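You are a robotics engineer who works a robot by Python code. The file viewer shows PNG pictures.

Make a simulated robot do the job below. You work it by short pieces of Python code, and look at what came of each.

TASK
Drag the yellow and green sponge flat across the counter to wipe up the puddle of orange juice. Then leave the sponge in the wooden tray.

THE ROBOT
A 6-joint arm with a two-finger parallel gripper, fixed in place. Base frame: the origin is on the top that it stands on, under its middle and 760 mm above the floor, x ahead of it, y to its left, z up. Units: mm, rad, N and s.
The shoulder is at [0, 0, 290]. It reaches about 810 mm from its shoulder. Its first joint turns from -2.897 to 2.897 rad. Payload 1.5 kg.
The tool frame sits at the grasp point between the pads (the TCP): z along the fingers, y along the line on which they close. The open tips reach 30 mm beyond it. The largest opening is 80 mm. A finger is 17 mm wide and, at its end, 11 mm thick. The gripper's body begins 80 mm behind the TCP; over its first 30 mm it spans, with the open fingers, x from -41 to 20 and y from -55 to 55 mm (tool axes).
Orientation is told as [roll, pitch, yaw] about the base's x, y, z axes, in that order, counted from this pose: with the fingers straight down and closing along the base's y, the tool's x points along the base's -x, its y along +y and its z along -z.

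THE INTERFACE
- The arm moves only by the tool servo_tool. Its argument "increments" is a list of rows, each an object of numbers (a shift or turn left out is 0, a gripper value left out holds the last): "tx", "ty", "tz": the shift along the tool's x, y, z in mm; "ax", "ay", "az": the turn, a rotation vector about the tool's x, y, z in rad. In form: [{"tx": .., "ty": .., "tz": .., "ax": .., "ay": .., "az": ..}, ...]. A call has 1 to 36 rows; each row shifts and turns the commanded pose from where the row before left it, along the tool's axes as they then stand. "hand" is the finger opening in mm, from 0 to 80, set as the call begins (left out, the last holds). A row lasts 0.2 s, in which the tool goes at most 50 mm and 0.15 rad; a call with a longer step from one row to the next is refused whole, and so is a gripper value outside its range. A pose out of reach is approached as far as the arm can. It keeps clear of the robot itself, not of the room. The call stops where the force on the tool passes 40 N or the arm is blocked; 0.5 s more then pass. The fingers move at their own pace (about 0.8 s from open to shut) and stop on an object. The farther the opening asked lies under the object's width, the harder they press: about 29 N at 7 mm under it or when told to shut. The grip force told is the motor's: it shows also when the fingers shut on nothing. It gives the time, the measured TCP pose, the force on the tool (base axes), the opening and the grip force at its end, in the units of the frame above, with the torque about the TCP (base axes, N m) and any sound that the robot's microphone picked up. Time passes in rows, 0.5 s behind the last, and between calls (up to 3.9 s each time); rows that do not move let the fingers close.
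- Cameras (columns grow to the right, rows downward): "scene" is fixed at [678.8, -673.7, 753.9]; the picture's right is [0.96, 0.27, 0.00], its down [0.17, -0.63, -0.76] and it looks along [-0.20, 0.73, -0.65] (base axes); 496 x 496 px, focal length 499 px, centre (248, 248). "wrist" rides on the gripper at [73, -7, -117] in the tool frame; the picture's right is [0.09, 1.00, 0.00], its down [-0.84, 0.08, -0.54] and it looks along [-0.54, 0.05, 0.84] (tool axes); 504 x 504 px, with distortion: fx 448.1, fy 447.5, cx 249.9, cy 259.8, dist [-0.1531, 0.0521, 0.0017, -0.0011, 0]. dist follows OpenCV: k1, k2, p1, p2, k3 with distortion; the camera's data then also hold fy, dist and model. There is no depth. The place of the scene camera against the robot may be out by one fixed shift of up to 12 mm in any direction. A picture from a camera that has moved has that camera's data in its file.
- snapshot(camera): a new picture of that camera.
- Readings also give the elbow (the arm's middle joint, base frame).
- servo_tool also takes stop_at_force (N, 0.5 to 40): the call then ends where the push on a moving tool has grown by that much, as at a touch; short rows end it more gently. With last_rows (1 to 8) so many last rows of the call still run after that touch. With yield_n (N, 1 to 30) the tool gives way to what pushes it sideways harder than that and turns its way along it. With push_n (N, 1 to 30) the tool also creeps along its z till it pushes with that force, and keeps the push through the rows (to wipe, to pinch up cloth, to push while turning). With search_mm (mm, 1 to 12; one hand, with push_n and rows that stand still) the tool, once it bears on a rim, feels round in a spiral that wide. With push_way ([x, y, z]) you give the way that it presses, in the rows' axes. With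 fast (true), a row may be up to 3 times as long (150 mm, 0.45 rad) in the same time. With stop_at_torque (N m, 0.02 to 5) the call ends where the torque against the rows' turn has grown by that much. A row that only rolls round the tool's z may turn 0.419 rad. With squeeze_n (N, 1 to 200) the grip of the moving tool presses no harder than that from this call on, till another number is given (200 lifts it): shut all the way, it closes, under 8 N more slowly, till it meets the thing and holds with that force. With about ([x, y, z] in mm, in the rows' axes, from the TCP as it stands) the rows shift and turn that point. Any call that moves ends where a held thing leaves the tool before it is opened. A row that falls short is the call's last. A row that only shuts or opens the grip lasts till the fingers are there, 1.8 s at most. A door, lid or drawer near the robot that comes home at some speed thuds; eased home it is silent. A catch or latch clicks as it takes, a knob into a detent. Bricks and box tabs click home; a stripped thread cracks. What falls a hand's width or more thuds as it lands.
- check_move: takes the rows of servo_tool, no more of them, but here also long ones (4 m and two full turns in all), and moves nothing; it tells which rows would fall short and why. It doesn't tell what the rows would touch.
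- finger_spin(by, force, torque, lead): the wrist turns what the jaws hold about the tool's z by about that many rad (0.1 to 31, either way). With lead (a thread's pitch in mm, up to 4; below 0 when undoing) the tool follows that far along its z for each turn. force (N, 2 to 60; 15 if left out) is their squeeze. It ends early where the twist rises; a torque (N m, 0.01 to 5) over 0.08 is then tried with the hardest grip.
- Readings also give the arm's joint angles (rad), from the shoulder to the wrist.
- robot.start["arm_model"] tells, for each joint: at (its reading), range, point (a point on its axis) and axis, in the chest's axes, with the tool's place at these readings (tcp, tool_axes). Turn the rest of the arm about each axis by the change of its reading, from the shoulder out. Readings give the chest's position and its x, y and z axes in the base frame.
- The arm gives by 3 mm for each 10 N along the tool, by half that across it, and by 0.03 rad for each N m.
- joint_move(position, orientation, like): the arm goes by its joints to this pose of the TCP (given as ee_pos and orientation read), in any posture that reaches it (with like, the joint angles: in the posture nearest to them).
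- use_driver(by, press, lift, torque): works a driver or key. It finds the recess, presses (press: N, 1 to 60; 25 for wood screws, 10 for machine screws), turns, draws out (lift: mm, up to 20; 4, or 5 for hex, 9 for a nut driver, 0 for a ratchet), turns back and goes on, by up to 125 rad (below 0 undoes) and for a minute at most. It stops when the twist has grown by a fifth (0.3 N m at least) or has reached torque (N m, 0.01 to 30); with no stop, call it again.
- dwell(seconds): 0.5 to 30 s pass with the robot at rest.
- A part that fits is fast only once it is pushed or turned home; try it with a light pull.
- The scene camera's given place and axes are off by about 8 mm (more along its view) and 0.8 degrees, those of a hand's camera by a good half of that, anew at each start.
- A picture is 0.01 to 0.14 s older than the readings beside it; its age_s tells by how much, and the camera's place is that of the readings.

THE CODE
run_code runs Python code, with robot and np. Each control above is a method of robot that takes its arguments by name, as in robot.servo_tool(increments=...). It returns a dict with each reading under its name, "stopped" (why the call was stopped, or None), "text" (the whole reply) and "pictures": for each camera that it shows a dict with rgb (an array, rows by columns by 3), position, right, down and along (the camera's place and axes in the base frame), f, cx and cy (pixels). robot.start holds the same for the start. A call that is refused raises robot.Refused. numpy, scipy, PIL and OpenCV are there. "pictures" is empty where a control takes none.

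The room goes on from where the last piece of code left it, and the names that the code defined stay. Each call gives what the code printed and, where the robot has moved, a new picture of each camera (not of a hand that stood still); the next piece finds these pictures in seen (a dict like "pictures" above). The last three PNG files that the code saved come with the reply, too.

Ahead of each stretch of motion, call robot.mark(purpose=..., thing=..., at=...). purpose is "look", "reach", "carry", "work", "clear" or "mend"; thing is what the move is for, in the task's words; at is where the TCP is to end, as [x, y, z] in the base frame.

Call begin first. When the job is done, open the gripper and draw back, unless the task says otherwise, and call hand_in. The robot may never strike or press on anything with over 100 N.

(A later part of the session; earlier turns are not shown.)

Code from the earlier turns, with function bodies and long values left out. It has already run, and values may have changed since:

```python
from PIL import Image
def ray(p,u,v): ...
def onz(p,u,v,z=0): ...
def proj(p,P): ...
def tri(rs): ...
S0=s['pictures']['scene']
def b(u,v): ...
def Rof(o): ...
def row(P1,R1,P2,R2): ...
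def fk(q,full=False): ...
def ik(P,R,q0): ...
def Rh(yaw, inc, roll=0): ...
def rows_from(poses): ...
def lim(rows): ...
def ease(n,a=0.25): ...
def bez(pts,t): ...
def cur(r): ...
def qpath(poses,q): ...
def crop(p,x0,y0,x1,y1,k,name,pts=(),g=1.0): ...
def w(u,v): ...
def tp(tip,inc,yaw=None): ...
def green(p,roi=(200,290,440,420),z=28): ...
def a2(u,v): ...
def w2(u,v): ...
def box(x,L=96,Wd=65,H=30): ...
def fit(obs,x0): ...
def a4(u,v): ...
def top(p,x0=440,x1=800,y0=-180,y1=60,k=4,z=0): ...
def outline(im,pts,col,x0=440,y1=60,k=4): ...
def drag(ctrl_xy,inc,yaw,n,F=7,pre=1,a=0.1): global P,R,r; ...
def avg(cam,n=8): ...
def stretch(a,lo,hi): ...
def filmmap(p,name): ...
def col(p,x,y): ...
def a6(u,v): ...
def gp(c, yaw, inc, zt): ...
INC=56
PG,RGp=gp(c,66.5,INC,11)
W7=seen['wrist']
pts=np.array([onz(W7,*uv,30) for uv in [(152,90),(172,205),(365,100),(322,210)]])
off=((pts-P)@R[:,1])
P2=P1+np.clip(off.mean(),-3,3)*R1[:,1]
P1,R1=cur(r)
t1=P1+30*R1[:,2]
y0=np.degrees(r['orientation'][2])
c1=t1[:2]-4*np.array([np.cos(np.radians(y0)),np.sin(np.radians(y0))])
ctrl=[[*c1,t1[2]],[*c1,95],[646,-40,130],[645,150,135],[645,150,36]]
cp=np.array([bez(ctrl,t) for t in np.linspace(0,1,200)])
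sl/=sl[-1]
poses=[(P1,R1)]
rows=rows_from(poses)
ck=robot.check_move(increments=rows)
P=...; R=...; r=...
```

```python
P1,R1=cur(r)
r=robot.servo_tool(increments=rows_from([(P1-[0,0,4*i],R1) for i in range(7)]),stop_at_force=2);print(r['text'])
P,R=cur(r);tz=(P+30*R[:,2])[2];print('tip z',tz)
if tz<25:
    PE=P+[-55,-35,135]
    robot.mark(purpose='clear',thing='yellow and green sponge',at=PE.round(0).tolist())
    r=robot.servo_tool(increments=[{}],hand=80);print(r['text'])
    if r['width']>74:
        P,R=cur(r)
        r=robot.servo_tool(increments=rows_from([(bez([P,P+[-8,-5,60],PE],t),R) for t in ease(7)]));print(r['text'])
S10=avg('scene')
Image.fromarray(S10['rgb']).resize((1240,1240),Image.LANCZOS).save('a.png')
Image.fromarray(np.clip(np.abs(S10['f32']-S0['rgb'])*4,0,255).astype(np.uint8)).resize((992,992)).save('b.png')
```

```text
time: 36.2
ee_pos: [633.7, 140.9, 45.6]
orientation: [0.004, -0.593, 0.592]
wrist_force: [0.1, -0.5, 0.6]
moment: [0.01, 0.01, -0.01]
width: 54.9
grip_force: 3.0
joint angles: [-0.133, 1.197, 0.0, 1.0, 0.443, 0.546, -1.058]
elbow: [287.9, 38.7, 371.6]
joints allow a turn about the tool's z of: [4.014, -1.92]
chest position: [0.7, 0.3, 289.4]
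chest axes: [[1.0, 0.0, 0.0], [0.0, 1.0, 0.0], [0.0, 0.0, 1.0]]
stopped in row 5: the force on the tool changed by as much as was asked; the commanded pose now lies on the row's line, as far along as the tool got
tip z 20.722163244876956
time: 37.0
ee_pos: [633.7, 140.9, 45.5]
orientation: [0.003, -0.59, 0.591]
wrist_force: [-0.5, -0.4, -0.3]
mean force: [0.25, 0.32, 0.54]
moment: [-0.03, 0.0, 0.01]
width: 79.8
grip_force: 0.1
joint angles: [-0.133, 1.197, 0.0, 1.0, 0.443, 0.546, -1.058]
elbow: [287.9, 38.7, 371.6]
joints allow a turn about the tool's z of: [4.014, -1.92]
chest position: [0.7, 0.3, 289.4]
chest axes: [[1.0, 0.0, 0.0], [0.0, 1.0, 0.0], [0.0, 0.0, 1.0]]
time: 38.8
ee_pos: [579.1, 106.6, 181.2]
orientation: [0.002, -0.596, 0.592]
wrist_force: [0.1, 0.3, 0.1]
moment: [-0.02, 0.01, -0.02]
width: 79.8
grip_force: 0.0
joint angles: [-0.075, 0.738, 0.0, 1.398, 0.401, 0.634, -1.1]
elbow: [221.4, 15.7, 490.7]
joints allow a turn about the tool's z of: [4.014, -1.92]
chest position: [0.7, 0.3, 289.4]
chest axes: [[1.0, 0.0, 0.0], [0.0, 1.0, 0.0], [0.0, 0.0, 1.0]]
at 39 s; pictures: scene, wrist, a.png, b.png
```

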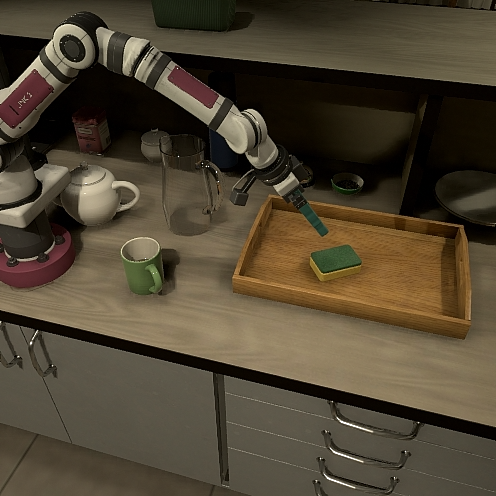

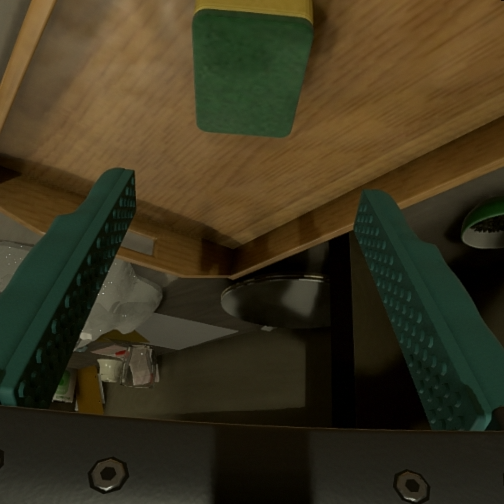

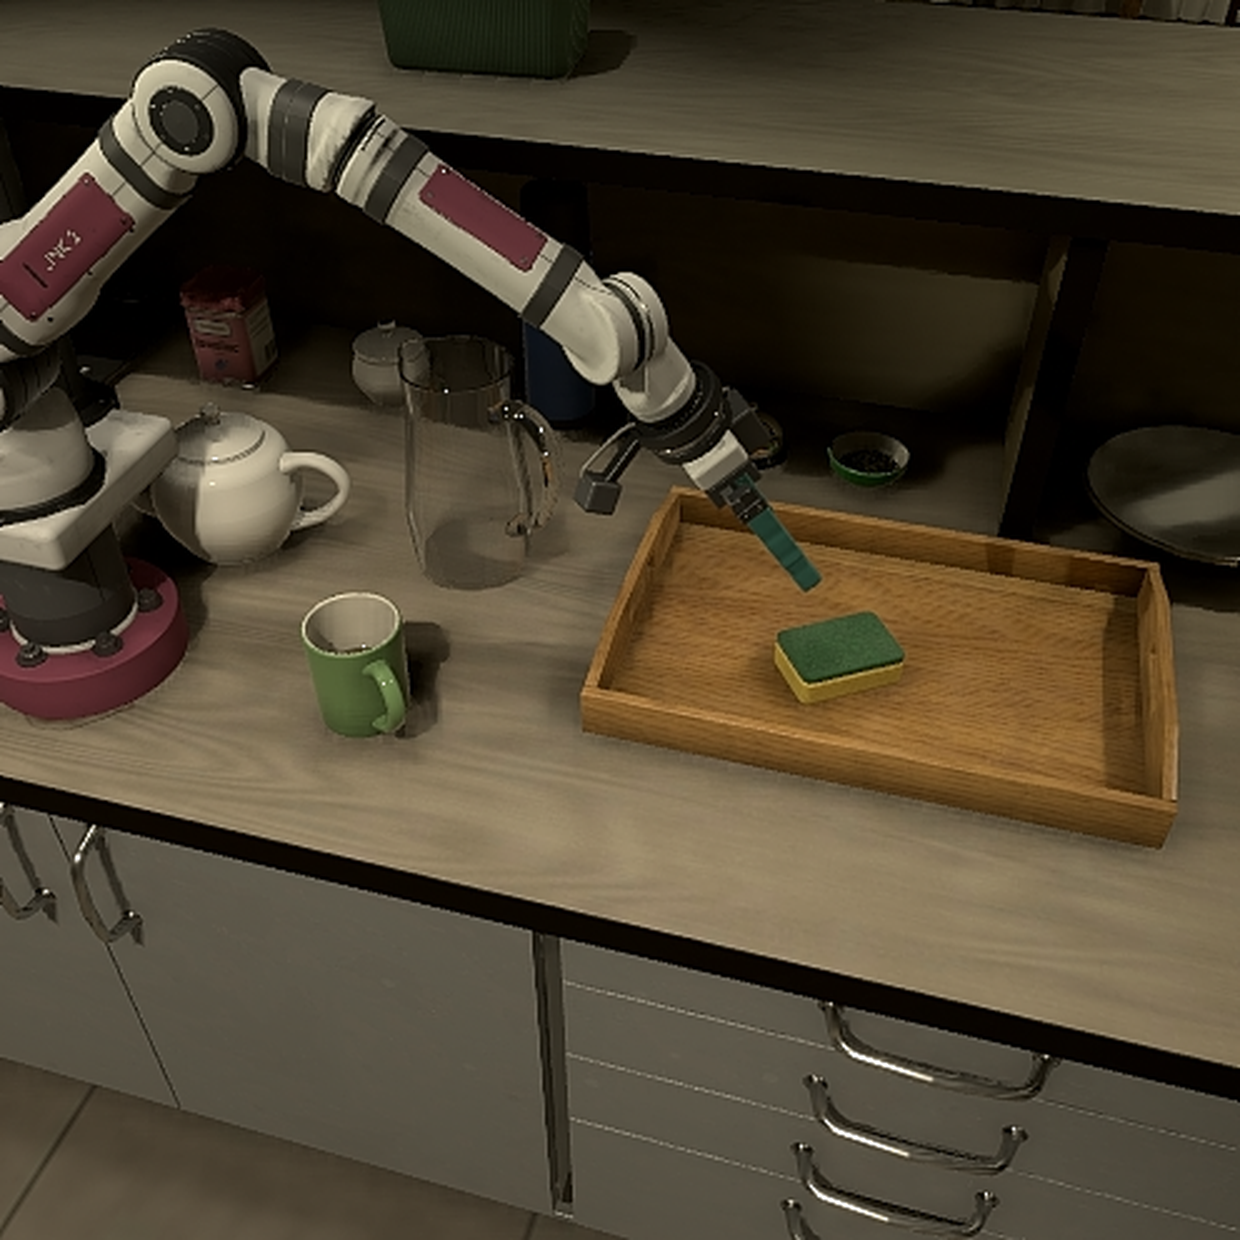

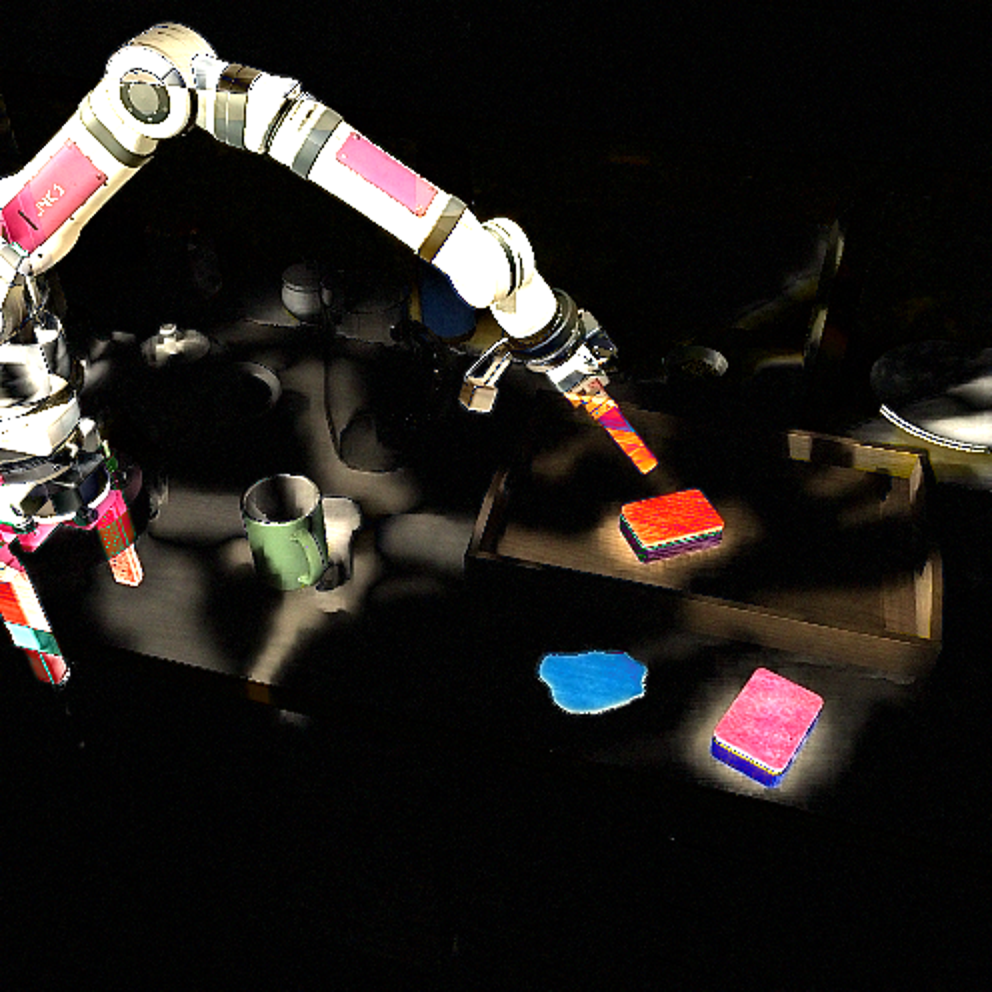

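Request:
hand_in()

```text
Handed in.
```

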